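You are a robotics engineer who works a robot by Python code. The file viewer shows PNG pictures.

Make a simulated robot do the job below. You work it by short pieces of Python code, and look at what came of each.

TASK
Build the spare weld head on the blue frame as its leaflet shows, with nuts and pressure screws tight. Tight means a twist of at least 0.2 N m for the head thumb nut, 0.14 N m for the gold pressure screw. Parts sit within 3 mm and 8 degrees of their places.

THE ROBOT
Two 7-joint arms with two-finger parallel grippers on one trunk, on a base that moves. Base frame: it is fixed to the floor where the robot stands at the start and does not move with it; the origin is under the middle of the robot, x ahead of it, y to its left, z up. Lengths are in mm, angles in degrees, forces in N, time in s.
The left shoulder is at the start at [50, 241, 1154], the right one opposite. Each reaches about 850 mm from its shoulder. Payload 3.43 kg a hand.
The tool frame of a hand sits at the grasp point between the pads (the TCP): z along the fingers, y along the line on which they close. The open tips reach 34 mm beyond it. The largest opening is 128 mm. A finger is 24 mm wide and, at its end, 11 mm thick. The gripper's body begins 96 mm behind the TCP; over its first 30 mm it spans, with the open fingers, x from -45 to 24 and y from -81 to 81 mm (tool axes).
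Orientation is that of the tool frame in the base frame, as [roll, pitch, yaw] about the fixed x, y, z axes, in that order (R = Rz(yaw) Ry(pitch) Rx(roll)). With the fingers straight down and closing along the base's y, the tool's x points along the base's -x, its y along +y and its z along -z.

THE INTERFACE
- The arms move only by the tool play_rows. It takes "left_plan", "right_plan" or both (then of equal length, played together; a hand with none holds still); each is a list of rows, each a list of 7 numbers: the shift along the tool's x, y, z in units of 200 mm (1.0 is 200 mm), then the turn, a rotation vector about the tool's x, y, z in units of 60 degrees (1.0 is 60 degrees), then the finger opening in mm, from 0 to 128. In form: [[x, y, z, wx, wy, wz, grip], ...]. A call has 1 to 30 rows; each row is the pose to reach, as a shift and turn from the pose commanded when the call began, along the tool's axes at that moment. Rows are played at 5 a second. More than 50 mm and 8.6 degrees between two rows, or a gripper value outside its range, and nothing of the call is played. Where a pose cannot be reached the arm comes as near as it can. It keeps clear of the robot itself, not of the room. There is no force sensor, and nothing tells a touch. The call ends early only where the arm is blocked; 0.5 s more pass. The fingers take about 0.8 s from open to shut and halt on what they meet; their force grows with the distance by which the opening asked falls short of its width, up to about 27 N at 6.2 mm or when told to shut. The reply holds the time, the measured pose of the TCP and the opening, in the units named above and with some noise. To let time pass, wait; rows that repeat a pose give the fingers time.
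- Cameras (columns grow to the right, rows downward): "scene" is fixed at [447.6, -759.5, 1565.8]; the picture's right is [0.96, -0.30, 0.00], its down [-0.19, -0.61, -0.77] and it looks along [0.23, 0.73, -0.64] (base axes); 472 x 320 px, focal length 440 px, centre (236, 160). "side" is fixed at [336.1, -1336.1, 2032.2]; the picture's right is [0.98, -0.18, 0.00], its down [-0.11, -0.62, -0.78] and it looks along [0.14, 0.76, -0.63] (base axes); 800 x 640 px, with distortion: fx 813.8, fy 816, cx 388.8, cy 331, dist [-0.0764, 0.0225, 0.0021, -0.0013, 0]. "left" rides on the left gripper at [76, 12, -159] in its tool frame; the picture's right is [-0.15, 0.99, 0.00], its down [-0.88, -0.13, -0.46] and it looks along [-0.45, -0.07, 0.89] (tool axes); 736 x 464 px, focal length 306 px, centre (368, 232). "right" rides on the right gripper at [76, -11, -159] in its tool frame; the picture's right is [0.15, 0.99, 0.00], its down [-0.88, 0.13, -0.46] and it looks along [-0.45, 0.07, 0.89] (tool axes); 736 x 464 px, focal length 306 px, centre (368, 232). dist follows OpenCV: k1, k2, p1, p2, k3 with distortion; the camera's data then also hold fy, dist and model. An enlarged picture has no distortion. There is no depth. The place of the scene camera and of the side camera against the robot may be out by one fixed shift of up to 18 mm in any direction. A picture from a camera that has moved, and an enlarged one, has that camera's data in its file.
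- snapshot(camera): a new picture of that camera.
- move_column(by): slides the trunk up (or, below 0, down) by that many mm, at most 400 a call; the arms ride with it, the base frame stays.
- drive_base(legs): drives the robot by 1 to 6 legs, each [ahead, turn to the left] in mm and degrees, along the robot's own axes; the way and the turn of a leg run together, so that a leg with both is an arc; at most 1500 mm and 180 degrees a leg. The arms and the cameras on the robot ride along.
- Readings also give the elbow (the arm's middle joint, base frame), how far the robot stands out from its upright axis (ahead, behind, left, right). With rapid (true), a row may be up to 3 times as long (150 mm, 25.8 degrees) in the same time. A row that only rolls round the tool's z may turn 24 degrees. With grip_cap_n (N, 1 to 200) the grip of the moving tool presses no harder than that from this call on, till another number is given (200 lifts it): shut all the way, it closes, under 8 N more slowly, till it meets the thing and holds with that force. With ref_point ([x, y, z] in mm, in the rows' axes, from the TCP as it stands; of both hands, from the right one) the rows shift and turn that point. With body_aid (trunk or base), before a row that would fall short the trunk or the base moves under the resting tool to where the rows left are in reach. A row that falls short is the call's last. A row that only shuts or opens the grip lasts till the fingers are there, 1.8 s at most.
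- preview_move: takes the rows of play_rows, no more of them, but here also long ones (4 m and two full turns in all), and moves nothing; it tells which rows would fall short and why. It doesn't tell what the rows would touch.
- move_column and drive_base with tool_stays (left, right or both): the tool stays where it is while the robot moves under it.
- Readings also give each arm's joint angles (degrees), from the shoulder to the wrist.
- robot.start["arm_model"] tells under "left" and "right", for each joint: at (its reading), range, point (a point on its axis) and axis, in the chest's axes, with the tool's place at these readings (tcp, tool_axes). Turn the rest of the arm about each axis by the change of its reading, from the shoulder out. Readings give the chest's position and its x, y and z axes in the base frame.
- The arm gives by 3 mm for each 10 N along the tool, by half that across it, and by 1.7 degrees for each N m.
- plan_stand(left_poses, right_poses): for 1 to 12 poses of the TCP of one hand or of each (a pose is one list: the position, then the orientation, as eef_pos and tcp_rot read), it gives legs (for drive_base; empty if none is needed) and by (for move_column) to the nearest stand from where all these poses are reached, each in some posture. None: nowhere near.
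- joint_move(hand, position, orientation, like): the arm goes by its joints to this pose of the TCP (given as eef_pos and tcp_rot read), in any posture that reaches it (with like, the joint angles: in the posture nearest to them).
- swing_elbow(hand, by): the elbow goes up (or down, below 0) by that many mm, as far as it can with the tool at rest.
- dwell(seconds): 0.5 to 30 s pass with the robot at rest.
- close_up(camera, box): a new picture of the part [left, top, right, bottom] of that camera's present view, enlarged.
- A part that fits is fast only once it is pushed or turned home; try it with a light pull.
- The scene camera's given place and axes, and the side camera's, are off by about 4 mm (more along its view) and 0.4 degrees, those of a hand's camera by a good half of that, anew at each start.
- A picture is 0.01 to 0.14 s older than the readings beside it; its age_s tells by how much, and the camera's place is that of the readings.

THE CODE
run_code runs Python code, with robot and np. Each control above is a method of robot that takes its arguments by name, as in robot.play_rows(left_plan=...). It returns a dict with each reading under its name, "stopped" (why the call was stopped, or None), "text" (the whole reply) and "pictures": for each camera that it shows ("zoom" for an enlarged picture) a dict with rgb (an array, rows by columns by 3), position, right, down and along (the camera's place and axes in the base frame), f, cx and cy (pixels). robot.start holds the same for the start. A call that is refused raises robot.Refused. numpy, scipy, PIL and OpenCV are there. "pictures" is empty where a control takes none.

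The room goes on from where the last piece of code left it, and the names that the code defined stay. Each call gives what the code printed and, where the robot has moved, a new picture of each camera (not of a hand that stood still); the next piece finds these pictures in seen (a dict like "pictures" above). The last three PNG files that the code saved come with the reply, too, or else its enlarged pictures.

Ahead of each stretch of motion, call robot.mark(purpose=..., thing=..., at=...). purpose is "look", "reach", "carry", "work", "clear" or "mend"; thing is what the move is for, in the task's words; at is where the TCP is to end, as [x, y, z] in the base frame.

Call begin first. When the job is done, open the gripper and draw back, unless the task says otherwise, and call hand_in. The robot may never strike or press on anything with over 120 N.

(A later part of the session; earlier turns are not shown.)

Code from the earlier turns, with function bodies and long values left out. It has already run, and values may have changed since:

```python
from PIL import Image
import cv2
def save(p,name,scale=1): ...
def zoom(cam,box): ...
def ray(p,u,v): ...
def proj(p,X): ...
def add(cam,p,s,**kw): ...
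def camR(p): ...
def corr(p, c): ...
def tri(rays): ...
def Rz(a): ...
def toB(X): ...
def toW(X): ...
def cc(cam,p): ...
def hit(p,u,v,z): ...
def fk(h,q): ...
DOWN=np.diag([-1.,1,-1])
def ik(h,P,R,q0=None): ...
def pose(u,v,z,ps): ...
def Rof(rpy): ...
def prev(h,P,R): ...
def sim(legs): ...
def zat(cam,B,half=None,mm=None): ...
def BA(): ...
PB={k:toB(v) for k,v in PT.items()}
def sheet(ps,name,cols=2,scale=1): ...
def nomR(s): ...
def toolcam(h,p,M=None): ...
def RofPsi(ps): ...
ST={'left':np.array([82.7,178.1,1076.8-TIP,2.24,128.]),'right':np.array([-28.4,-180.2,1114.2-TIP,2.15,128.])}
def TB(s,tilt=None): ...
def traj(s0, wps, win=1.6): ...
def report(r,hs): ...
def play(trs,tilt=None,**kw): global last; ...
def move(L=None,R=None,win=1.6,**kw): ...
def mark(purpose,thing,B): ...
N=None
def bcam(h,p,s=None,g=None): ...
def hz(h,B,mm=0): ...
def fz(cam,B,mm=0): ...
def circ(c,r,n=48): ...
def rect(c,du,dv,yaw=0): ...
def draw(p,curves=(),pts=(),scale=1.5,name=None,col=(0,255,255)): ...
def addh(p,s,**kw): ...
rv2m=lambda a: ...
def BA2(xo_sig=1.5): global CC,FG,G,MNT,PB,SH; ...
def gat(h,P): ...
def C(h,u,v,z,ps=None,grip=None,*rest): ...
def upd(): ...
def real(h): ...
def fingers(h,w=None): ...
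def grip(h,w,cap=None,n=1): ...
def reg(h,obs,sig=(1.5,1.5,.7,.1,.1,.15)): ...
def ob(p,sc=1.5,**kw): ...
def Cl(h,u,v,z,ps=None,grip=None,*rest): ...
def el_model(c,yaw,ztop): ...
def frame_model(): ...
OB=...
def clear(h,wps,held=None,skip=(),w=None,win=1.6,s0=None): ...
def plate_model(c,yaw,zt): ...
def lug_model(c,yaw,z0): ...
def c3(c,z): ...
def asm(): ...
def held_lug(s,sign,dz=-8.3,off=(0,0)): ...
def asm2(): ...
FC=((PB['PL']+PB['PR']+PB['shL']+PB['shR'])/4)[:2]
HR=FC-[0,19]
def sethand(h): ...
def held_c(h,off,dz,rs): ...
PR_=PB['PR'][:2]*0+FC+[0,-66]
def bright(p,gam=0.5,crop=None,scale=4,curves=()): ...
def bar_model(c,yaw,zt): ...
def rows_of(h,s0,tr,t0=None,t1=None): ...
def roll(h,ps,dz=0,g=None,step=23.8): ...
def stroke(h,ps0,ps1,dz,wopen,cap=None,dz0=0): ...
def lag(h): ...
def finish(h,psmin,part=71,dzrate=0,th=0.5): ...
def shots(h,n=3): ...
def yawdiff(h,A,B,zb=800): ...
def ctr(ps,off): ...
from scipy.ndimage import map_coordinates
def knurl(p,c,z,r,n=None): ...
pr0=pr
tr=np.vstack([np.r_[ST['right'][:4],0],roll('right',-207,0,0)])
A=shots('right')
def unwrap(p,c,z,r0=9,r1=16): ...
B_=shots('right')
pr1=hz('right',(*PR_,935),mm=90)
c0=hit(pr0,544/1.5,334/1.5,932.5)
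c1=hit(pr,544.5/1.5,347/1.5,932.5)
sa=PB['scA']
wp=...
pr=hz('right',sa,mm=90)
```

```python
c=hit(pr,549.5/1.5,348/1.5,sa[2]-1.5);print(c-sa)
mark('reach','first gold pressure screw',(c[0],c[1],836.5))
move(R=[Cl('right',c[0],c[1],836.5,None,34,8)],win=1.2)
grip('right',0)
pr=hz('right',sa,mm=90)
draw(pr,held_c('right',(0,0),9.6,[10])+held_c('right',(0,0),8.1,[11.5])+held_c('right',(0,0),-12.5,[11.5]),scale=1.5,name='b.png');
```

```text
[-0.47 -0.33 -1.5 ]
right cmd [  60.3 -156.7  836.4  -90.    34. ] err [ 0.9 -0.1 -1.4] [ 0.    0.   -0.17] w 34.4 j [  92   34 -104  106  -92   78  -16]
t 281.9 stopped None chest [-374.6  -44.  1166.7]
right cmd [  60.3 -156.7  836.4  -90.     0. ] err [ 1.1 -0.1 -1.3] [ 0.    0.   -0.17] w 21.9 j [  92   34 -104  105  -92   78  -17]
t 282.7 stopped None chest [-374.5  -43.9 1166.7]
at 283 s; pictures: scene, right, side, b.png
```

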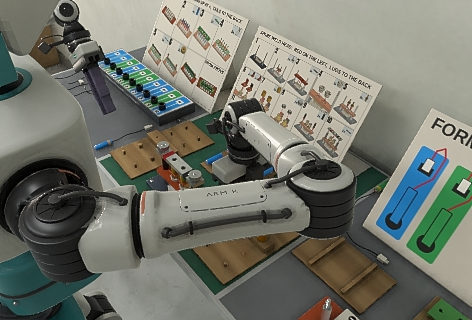

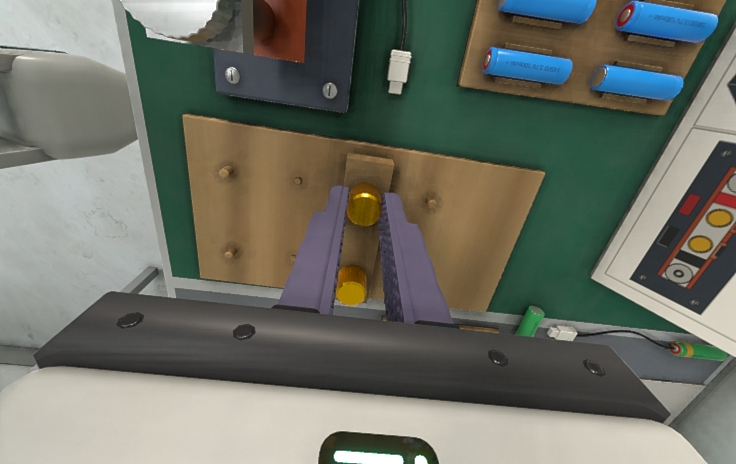

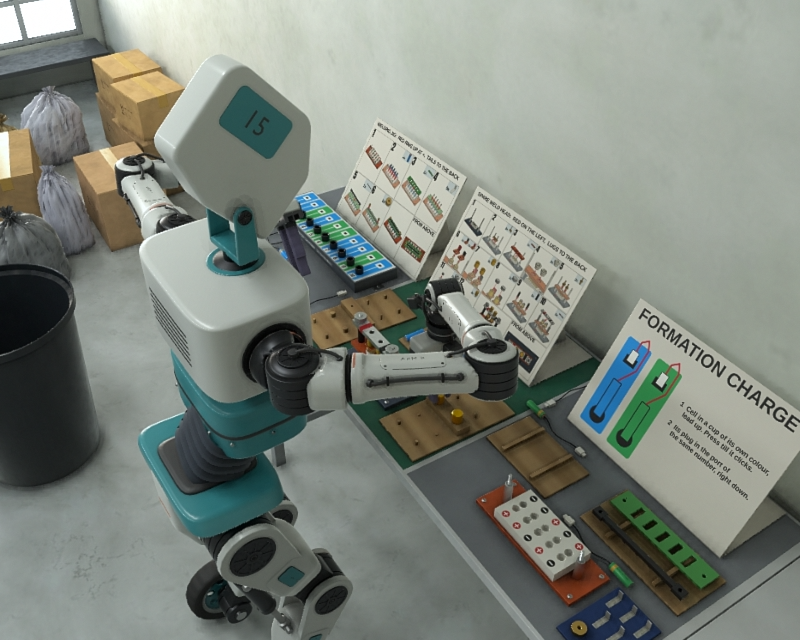

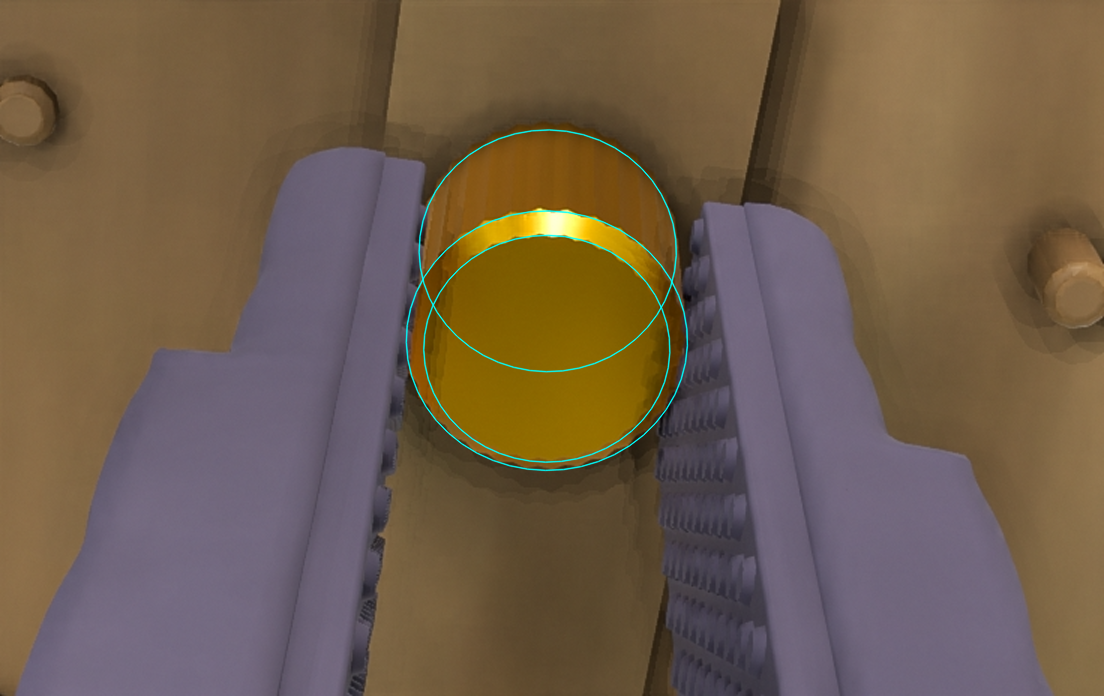

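```python
OB.pop('scA',None)
wp=[Cl('right',c[0],c[1],868,None,0,12),C('right',55,-110,945,-55,0,30),C('right',25,-40,972,-22,0,30),C('right',*HR,970,-10,0,16),C('right',*HR,960,-10,0,8)]
clear('right',wp,held=(11.5,35),w=22)
mark('carry','first gold pressure screw',(*HR,960))
move(R=wp);sethand('right')
pl=hz('left',(*HR,935)); pr=hz('right',(*HR,940),mm=110)
cv=held_c('right',(0,0),8.1,[11.5])+held_c('right',(0,0),-12.5,[11.5])+held_c('right',(0,0),-29.5,[4])
draw(pl,cv+bar_model(FC,0,918.8),scale=1.5,name='a.png');draw(pr,cv+bar_model(FC,0,918.8),scale=1.5,name='b.png');
```

```text
rows 16 near {'bar0': 10.5, 'bar1': 10.2, 'bar2': 6.0, 'bar3': 6.0, 'bar4': 6.0, 'bar5': 6.0, 'bar6': 7.0, 'nutR': 8.2}
right cmd [ -0.6 -18.2 959.9 -10.    0. ] err [0.1 0.2 0.9] [ 0.23  0.16 -0.27] w 21.9 j [102  12 -90 102 -78  90 -79]
t 286.3 stopped None chest [-374.   -44.2 1162.8]
at 286 s; pictures: scene, right, side, a.png, b.png
```

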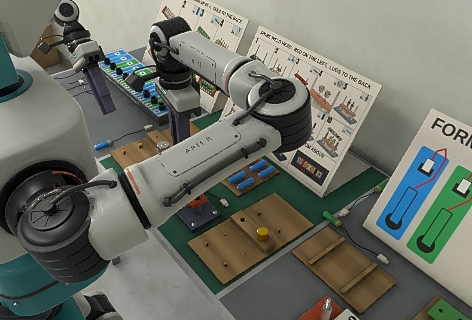

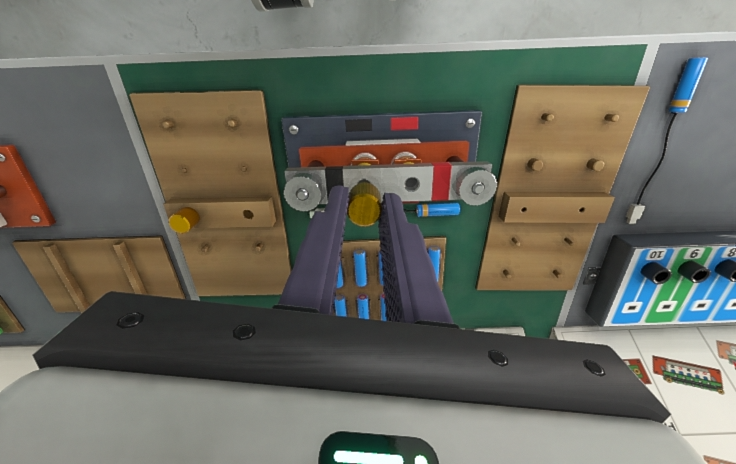

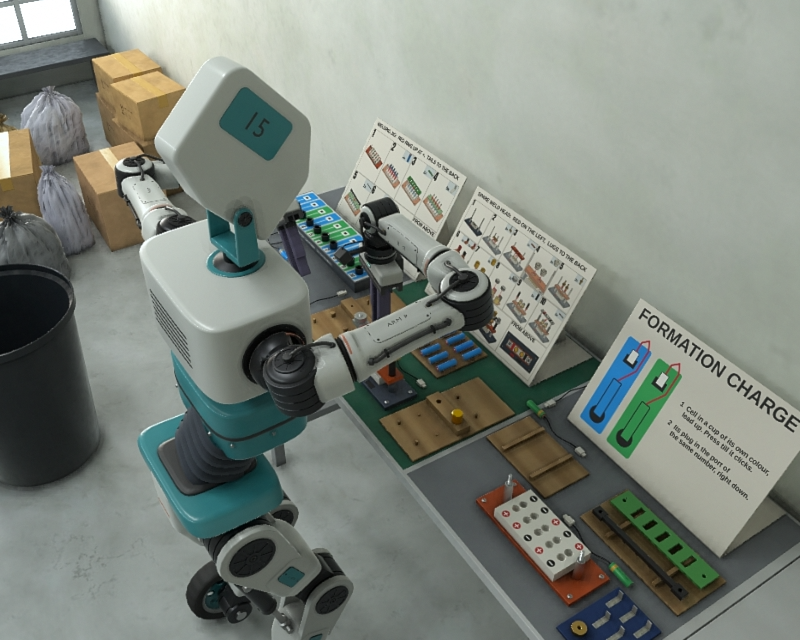

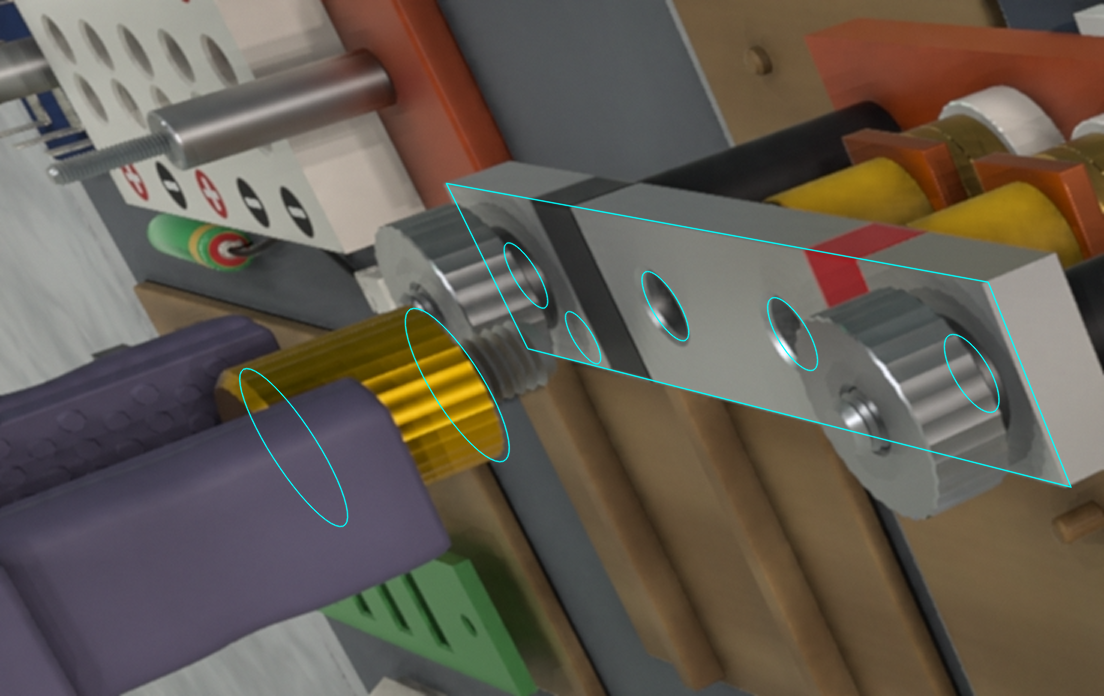

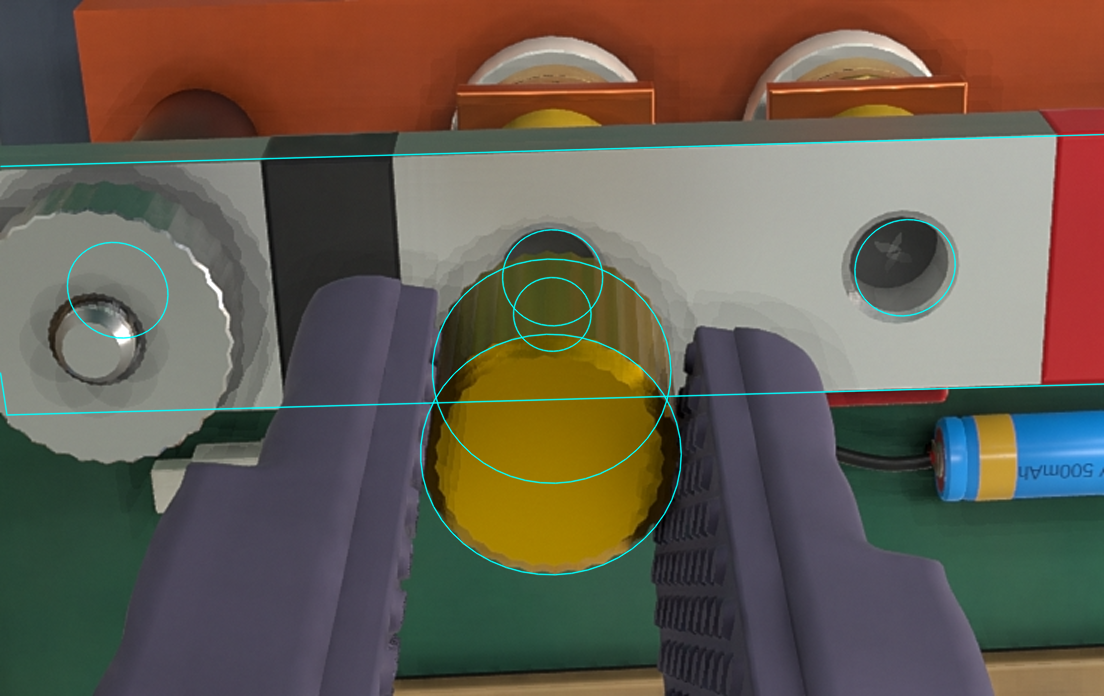

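```python
cv=held_c('right',(0,0),8.1,[11.5])+held_c('right',(0,0),-12.5,[11.5])+held_c('right',(0,0),-22.5,[5])
a=bright(pl,0.7,(130,150,490,370),4);b=bright(pl,0.7,(130,150,490,370),4,cv+[circ([*HR,918.8],6.2),circ([*HR,918.8],5)])
Image.fromarray(a).save('a.png');Image.fromarray(b).save('b.png')
```

```text
at 286 s; pictures: a.png, b.png
```

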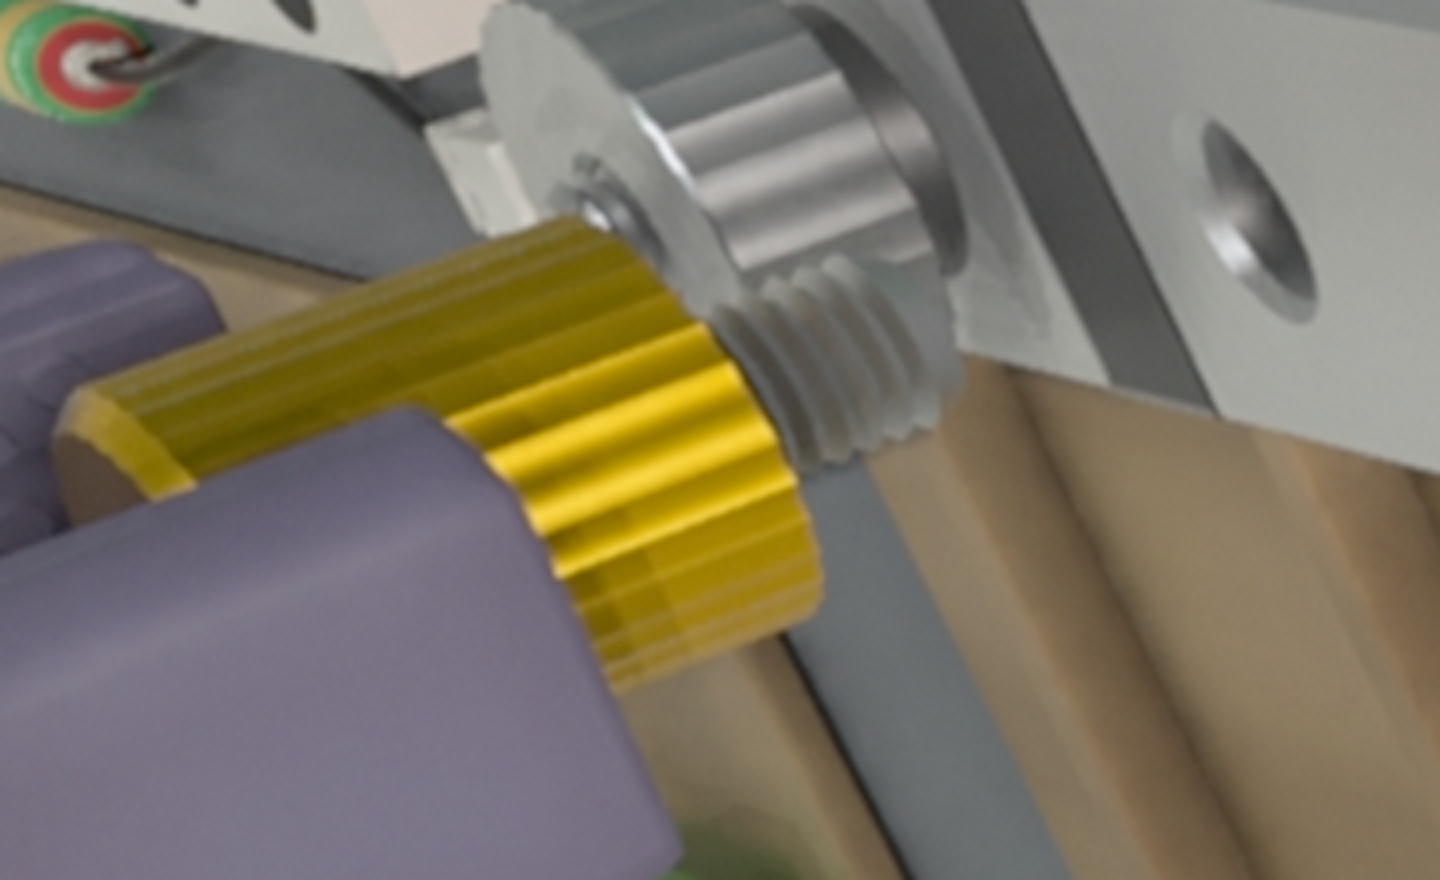

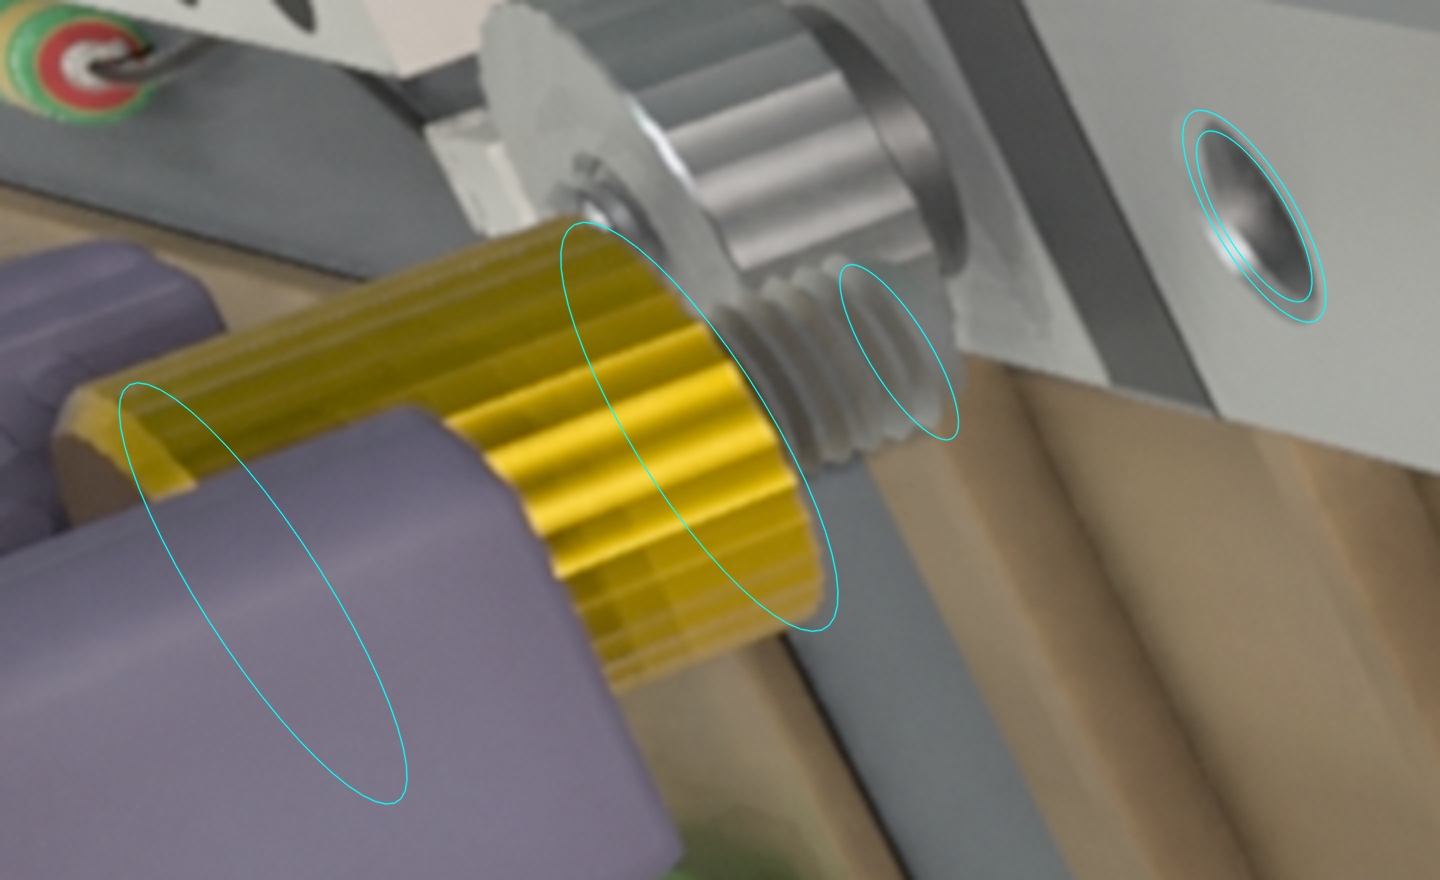

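```python
tg=HR+[0.3,0]
mark('carry','first gold pressure screw',(*tg,936.5))
move(R=[Cl('right',*tg,944,None,None,8),Cl('right',*tg,936.5,None,None,3)],win=1.0)
pl=hz('left',(*HR,935)); pr=hz('right',(*HR,940),mm=110)
cv=held_c('right',(0,0),8.6,[11.5])+held_c('right',(0,0),-12.3,[11.5])
draw(pl,cv+bar_model(FC,0,918.8),scale=1.5,name='a.png');draw(pr,cv+bar_model(FC,0,918.8),scale=1.5,name='b.png');
```

```text
right cmd [ -0.3 -18.2 936.4 -10.    0. ] err [-0.1  0.1  0.2] [0.05 0.3  0.13] w 21.9 j [100  12 -92 102 -80  88 -79]
t 287.8 stopped None chest [-373.9  -44.4 1162.8]
at 288 s; pictures: scene, right, side, a.png, b.png
```

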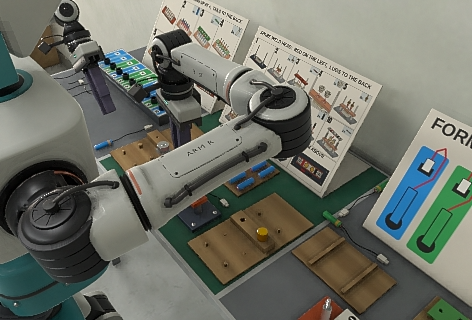

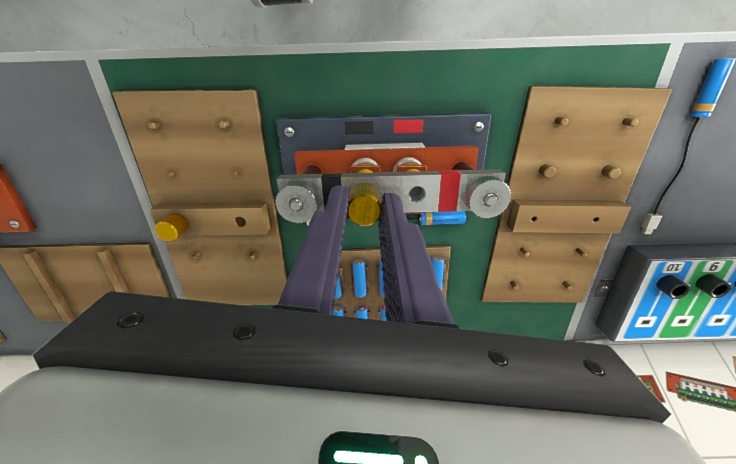

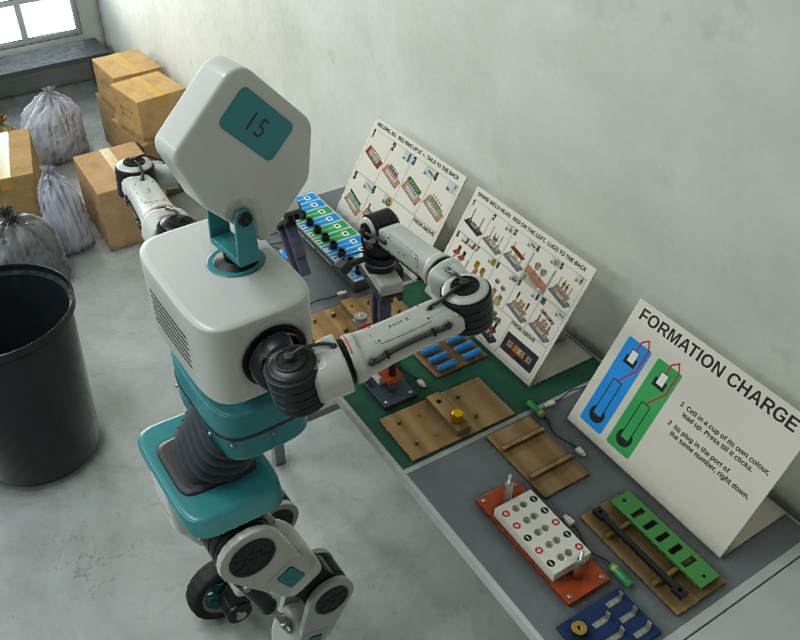

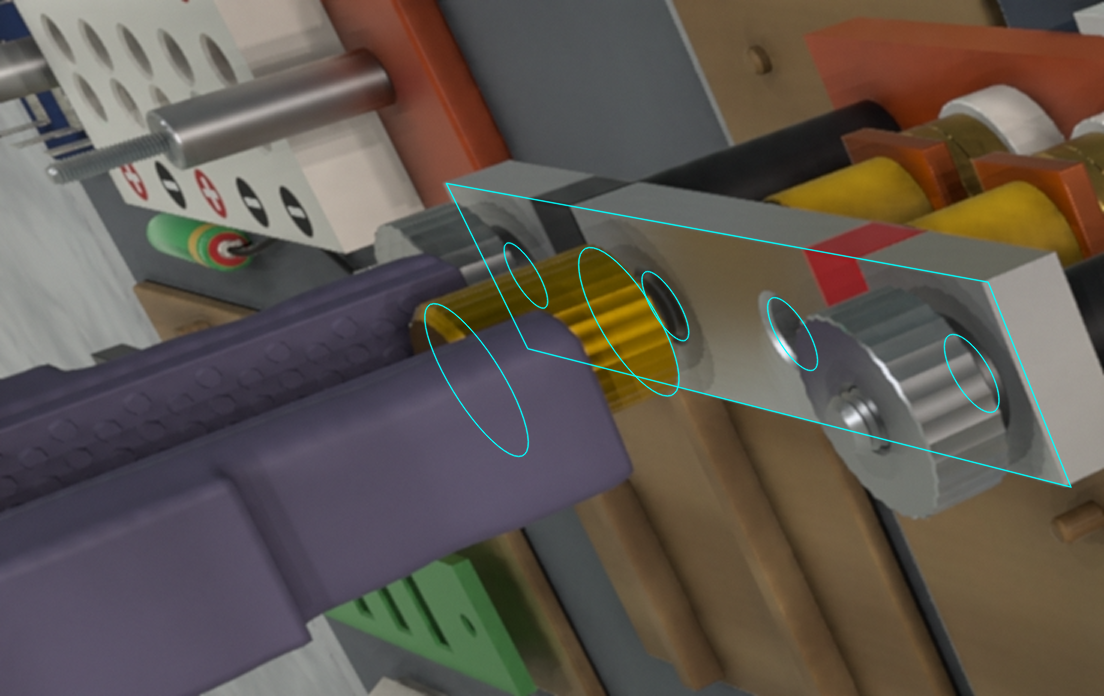

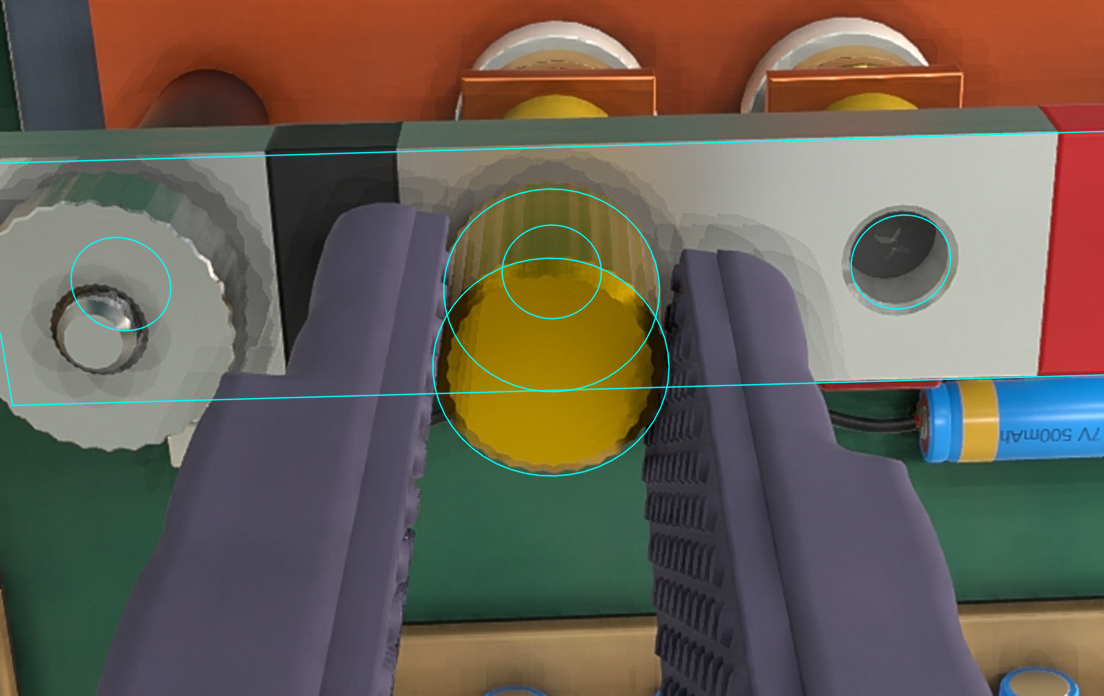

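```python
A=shots('right');pl0=pl
mark('carry','first gold pressure screw',(*tg,934))
move(R=[Cl('right',*tg,934,None,None,3)],win=0.6)
yawdiff('right',A,shots('right'))
pl=hz('left',(*HR,935))
cv=held_c('right',(0,0),8.6,[11.5])+held_c('right',(0,0),-12.3,[11.5])
Image.fromarray(np.hstack([bright(q,0.8,(260,130,500,310),4,cv) for q in (pl0,pl)])).save('a.png')
```

```text
right cmd [ -0.3 -18.2 933.9 -10.    0. ] err [0.  0.1 2.7] [0.13 0.18 0.13] w 21.9 j [100  12 -92 102 -81  88 -79]
t 288.4 stopped None chest [-374.3  -44.3 1162.9]
n 127 shift [-0.04 -0.06 -0.1 ] rot [ 0.04 -0.06  0.  ] rms 0.07
at 288 s; pictures: scene, side, a.png
```

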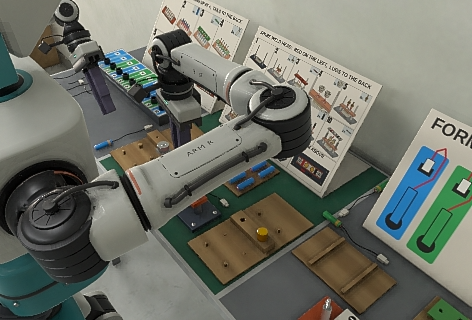

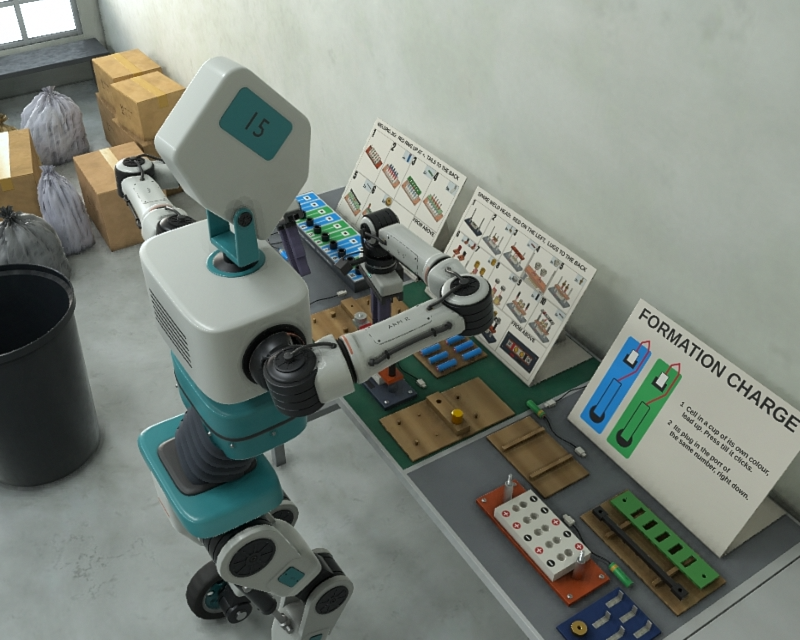

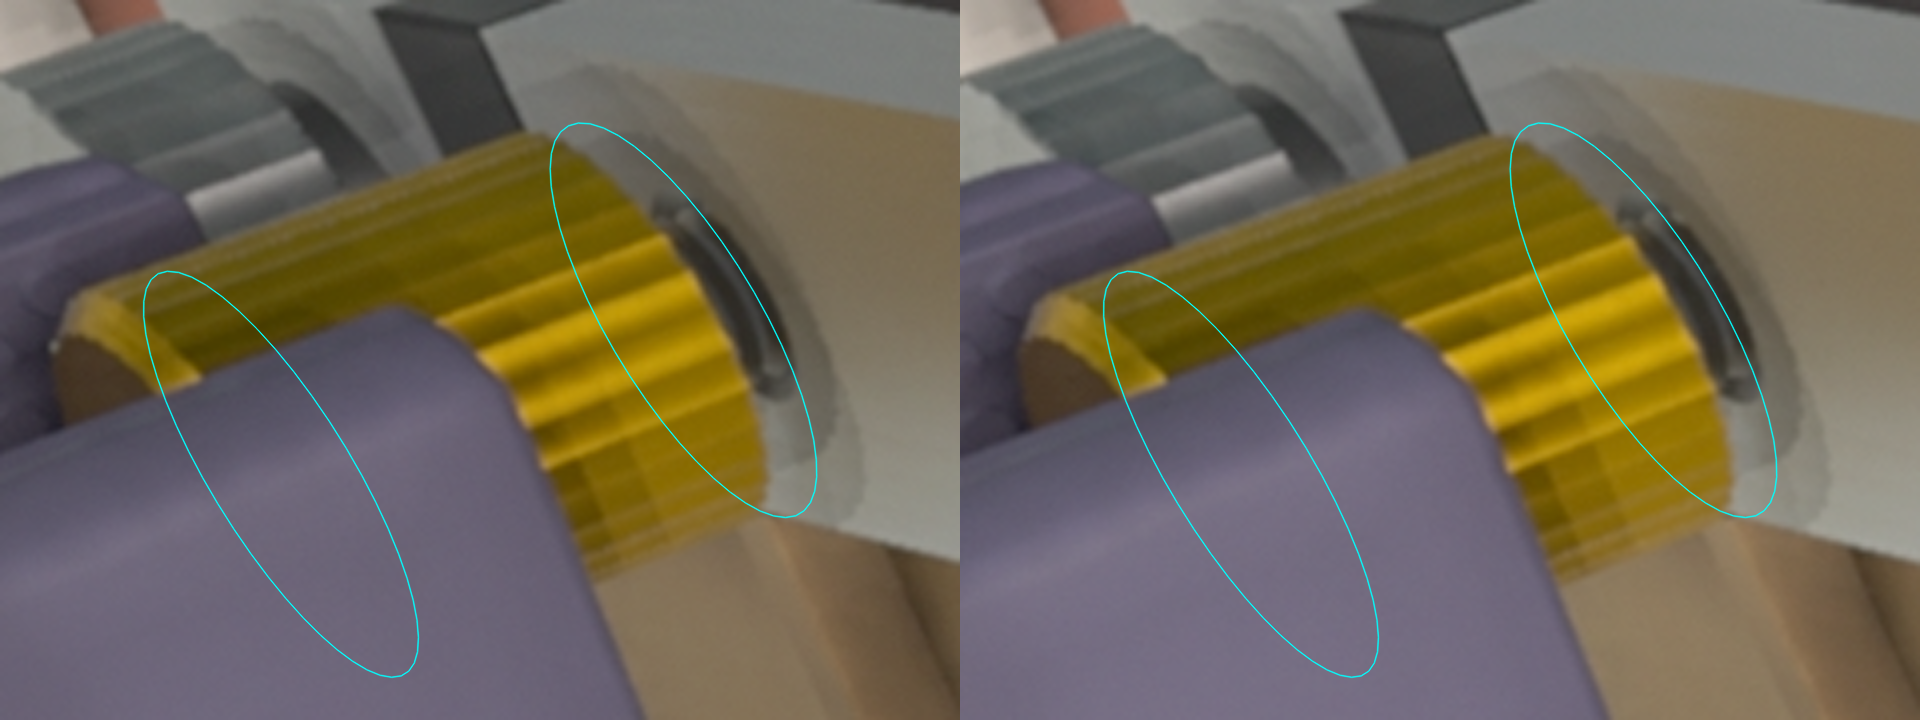

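```python
PL3=[pl]
mark('work','first gold pressure screw',(*HR,934.3))
play({'right':roll('right',-254,0.3)})
pl=hz('left',(*HR,935));PL3.append(pl);pr=hz('right',(*HR,940),mm=90);REF=[shots('right')]
cv=[circ([*HR,924.3],11.5),circ([*HR,945.7],11.5)]
Image.fromarray(np.hstack([bright(q,0.8,(260,130,500,310),4,cv) for q in PL3[-2:]])).save('a.png')
draw(pr,held_c('right',(0,0),9.6,[10,11.5]),scale=1.5,name='b.png');
```

```text
right cmd [  -0.3  -18.2  934.2 -254.     0. ] err [-0.2 -0.2  1.8] [0.48 0.14 0.16] w 21.9 j [ 116    9 -110  103  -66   70  161]
t 291.1 stopped None chest [-375.   -44.2 1165.7]
at 291 s; pictures: scene, right, side, a.png, b.png
```

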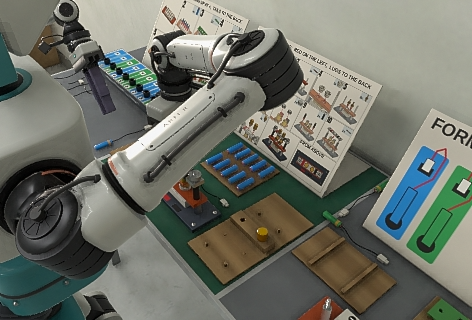

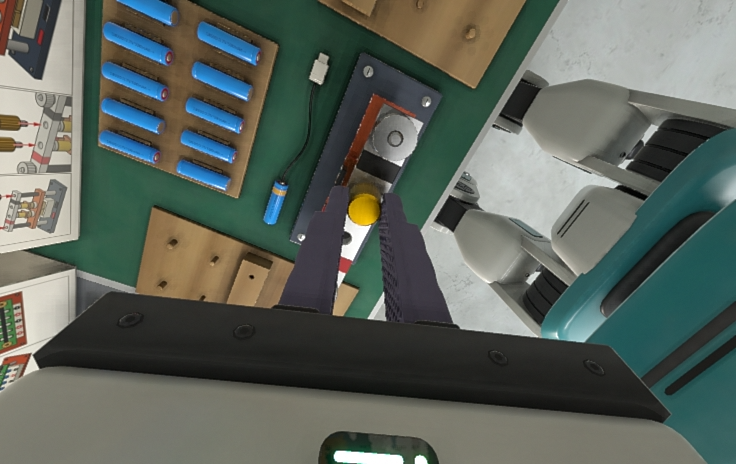

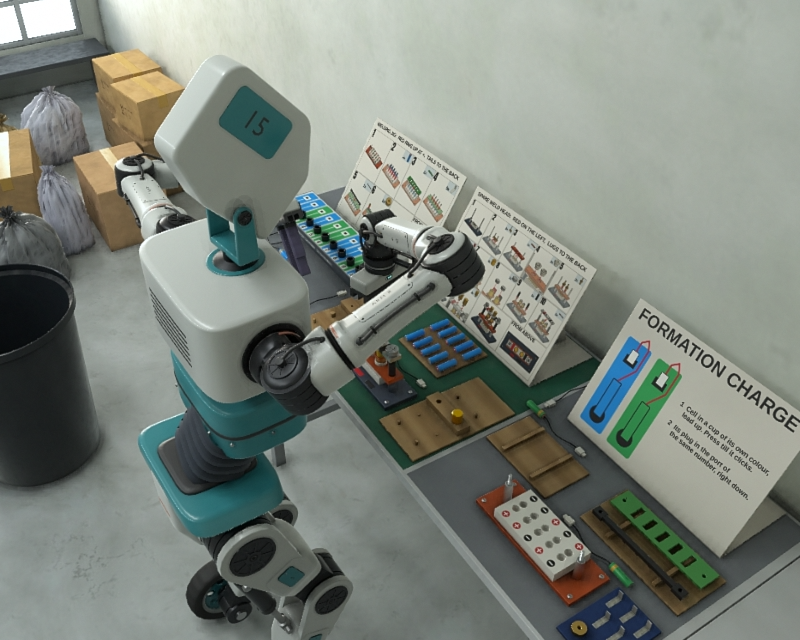

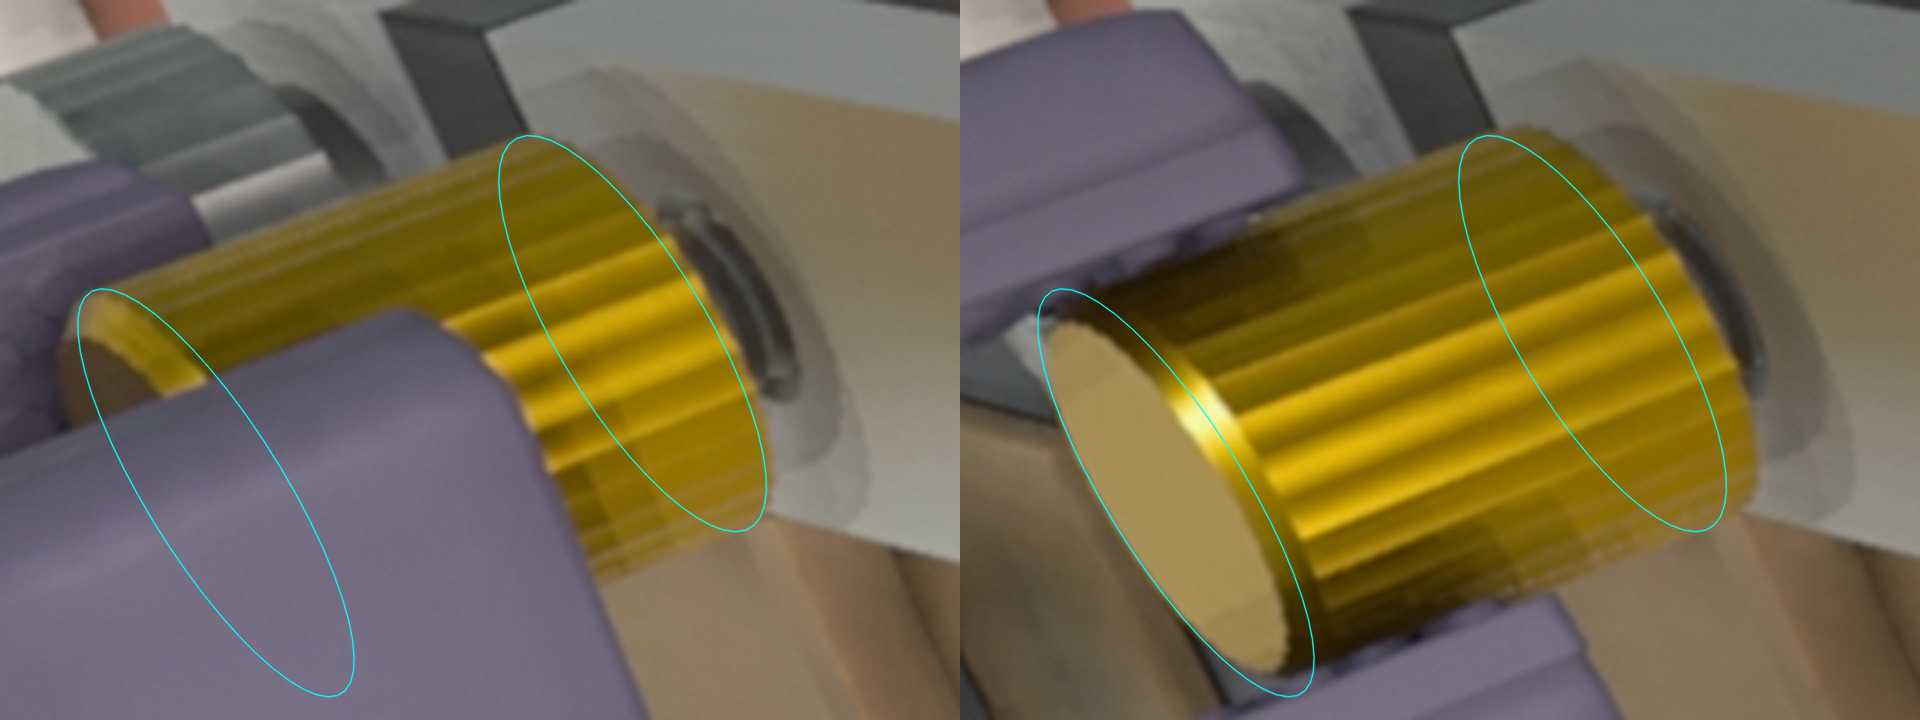

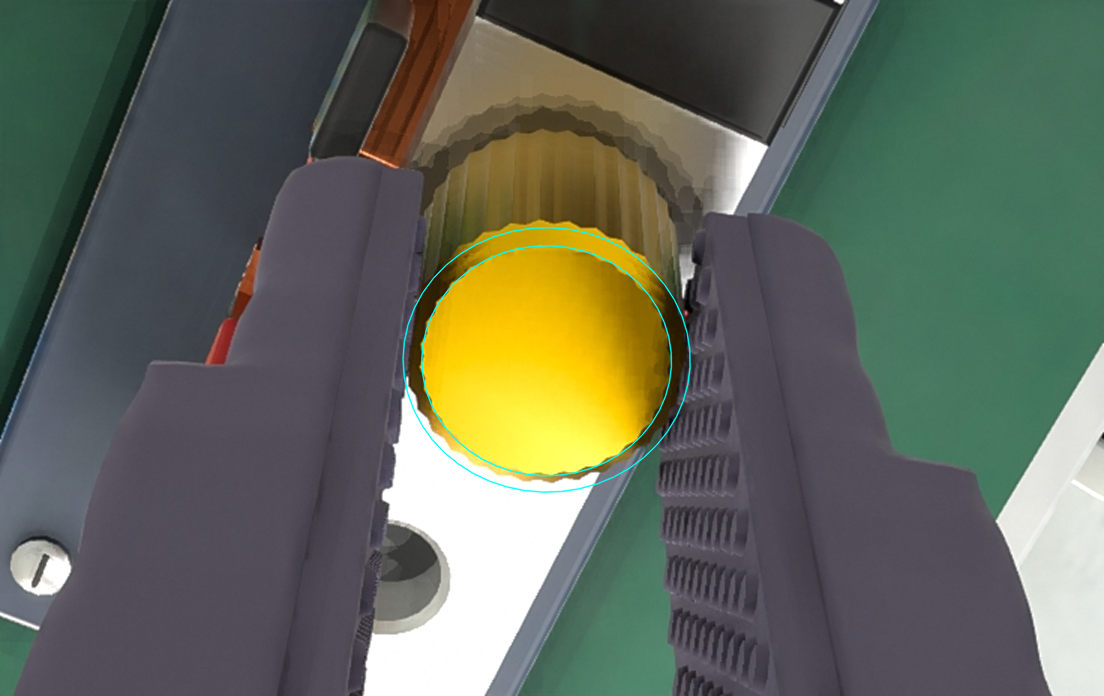

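```python
for k in range(2):
    mark('work','first gold pressure screw',(*HR,ST['right'][2]-1.1))
    play({'right':stroke('right',72,-254,-1.1,31)})
    REF.append(shots('right'));PL3.append(hz('left',(*HR,935)))
    yawdiff('right',REF[0],REF[-1])
pr=hz('right',(*HR,940),mm=90)
cv=[circ([*HR,918.8],11.5),circ([*HR,924.3],11.5),circ([*HR,945.7],11.5)]
Image.fromarray(np.hstack([bright(q,0.8,(260,130,500,310),4,cv) for q in PL3[-2:]])).save('a.png')
draw(pr,held_c('right',(0,0),9.6,[10,11.5]),scale=1.5,name='b.png');
```

```text
right cmd [  -0.3  -18.2  933.1 -254.     0. ] err [-1.2  0.7 -0.4] [ 0.32 -0.01 -0.24] w 21.5 j [ 116    9 -110  103  -67   71  161]
t 298.6 stopped None chest [-374.9  -44.2 1165.2]
n 94 shift [ 0.56 -0.98 -1.49] rot [-0.05  0.05 -0.51] rms 0.147
right cmd [  -0.3  -18.2  932.  -254.     0. ] err [-0.8 -1.1  0.9] [-0.19 -0.05 -0.14] w 21.5 j [ 115    9 -109  102  -68   72  161]
t 306.2 stopped None chest [-374.9  -44.4 1164.1]
n 94 shift [ 0.47 -1.14 -2.83] rot [-0.59  0.05 -0.29] rms 0.115
at 306 s; pictures: scene, side, a.png, b.png
```

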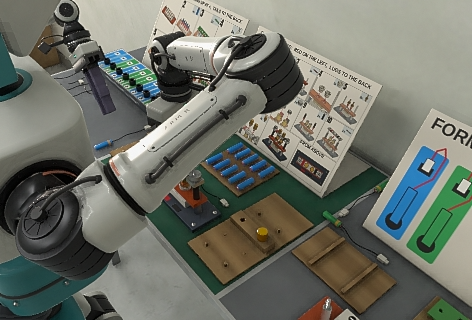

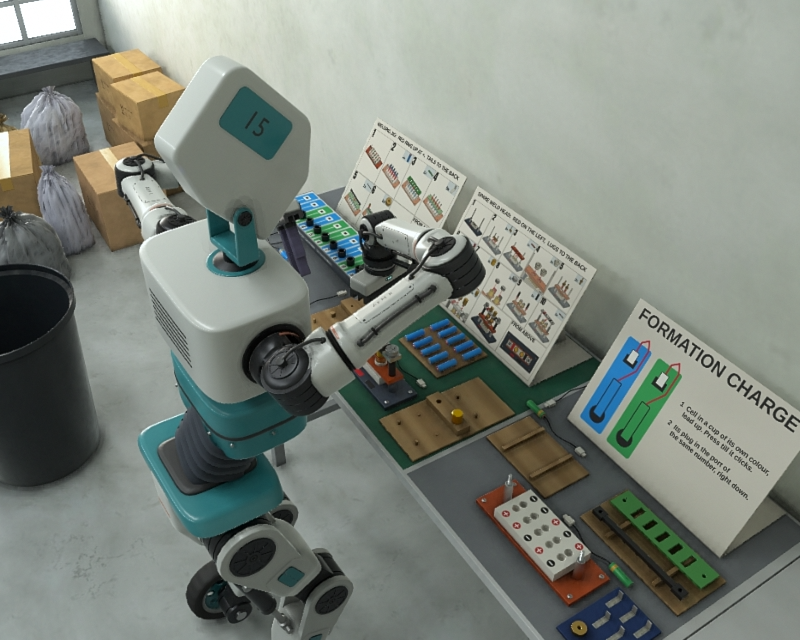

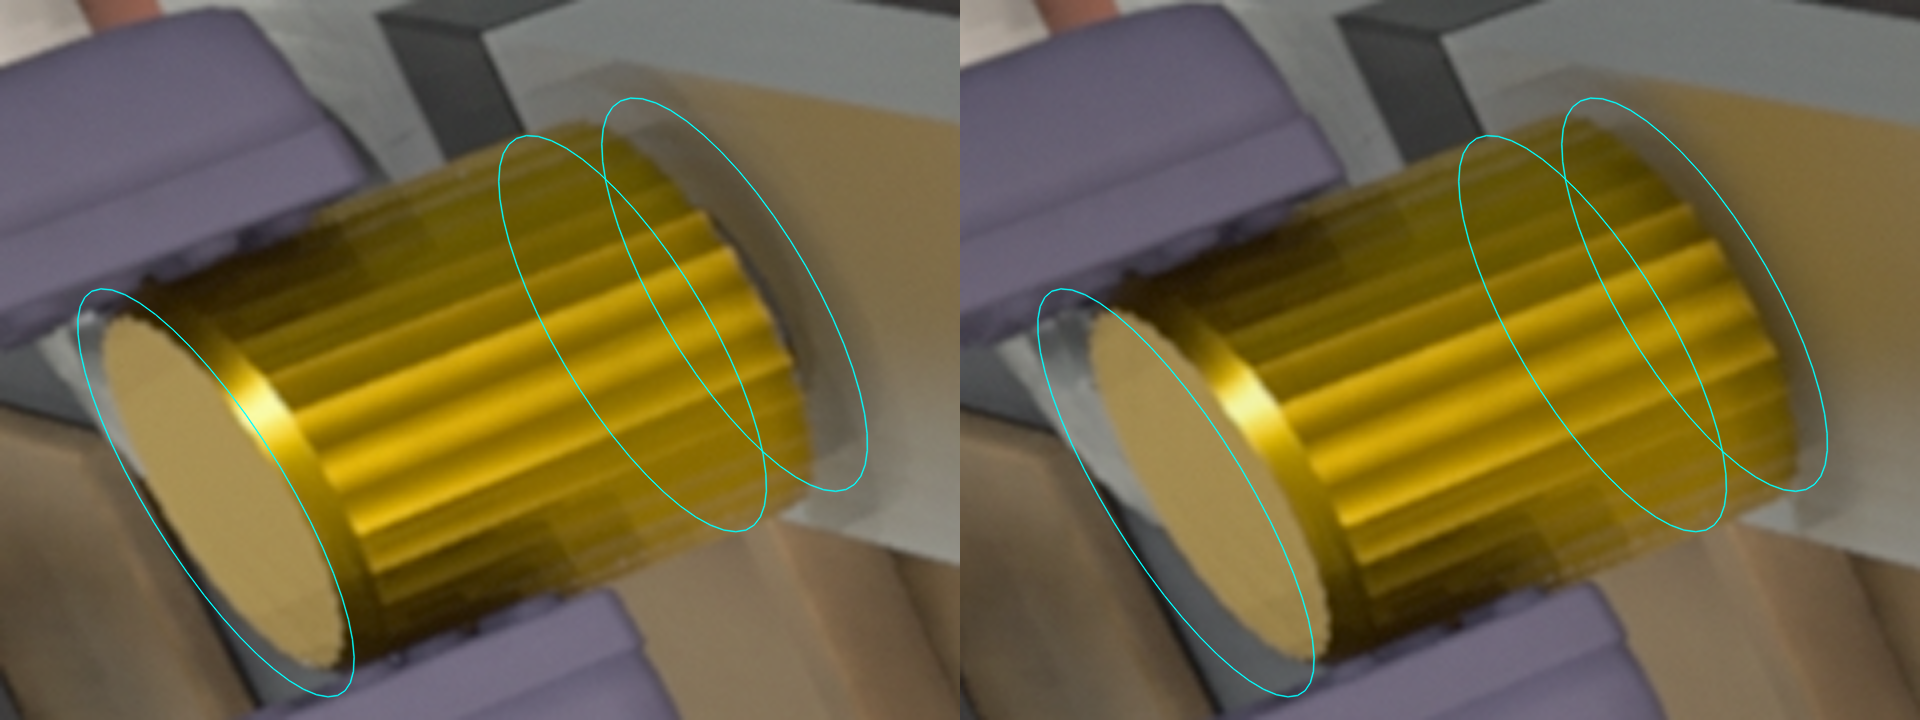

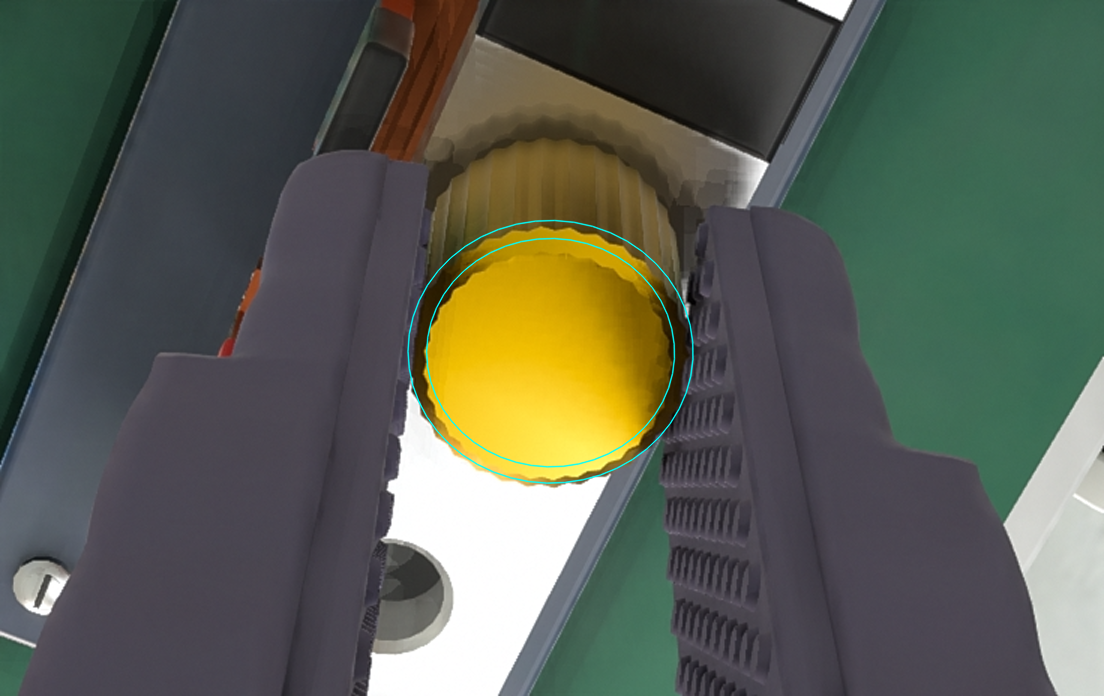

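```python
mark('work','first gold pressure screw',(*HR,ST['right'][2]-1.1))
play({'right':stroke('right',72,-254,-1.1,31)})
REF.append(shots('right'));PL3.append(hz('left',(*HR,935)))
for R_ in REF[:-1]: yawdiff('right',R_,REF[-1])
def fing(h,w,th=11,hw=12,dz=(0,10)):
    s=real(h);M=(Rz(s[3])@DOWN)[:2,:2];out=[]
    for sg in(1,-1):
        for d in dz:
            q=np.array([[-hw,w/2],[hw,w/2],[hw,w/2+th],[-hw,w/2+th],[-hw,w/2]])*[1,sg]
            out.append(np.c_[q@M.T+s[:2],np.full(5,s[2]+d)])
    return out
cv=[circ([*HR,918.8],11.5),circ([*HR,924.3],11.5),circ([*HR,945.7],11.5)]
Image.fromarray(np.hstack([bright(q,0.8,(260,130,500,310),4,cv) for q in PL3[-2:]])).save('a.png')
Image.fromarray(bright(PL3[-1],0.7,(200,90,540,400),3.5,fing('right',21.5))).save('b.png')
```

```text
right cmd [  -0.3  -18.2  930.9 -254.     0. ] err [-1.  -0.5 -0.3] [-0.03  0.1   0.46] w 21.5 j [ 114   10 -108  102  -69   72  161]
t 313.9 stopped None chest [-374.7  -44.4 1164.3]
n 94 shift [ 0.5  -1.41 -3.85] rot [-0.39  0.07  0.29] rms 0.167
n 79 shift [-0.36 -0.23 -2.45] rot [-0.42 -0.11  0.77] rms 0.114
n 89 shift [-0.17 -0.29 -1.19] rot [ 0.19 -0.06  0.58] rms 0.179
at 314 s; pictures: scene, side, a.png, b.png
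```

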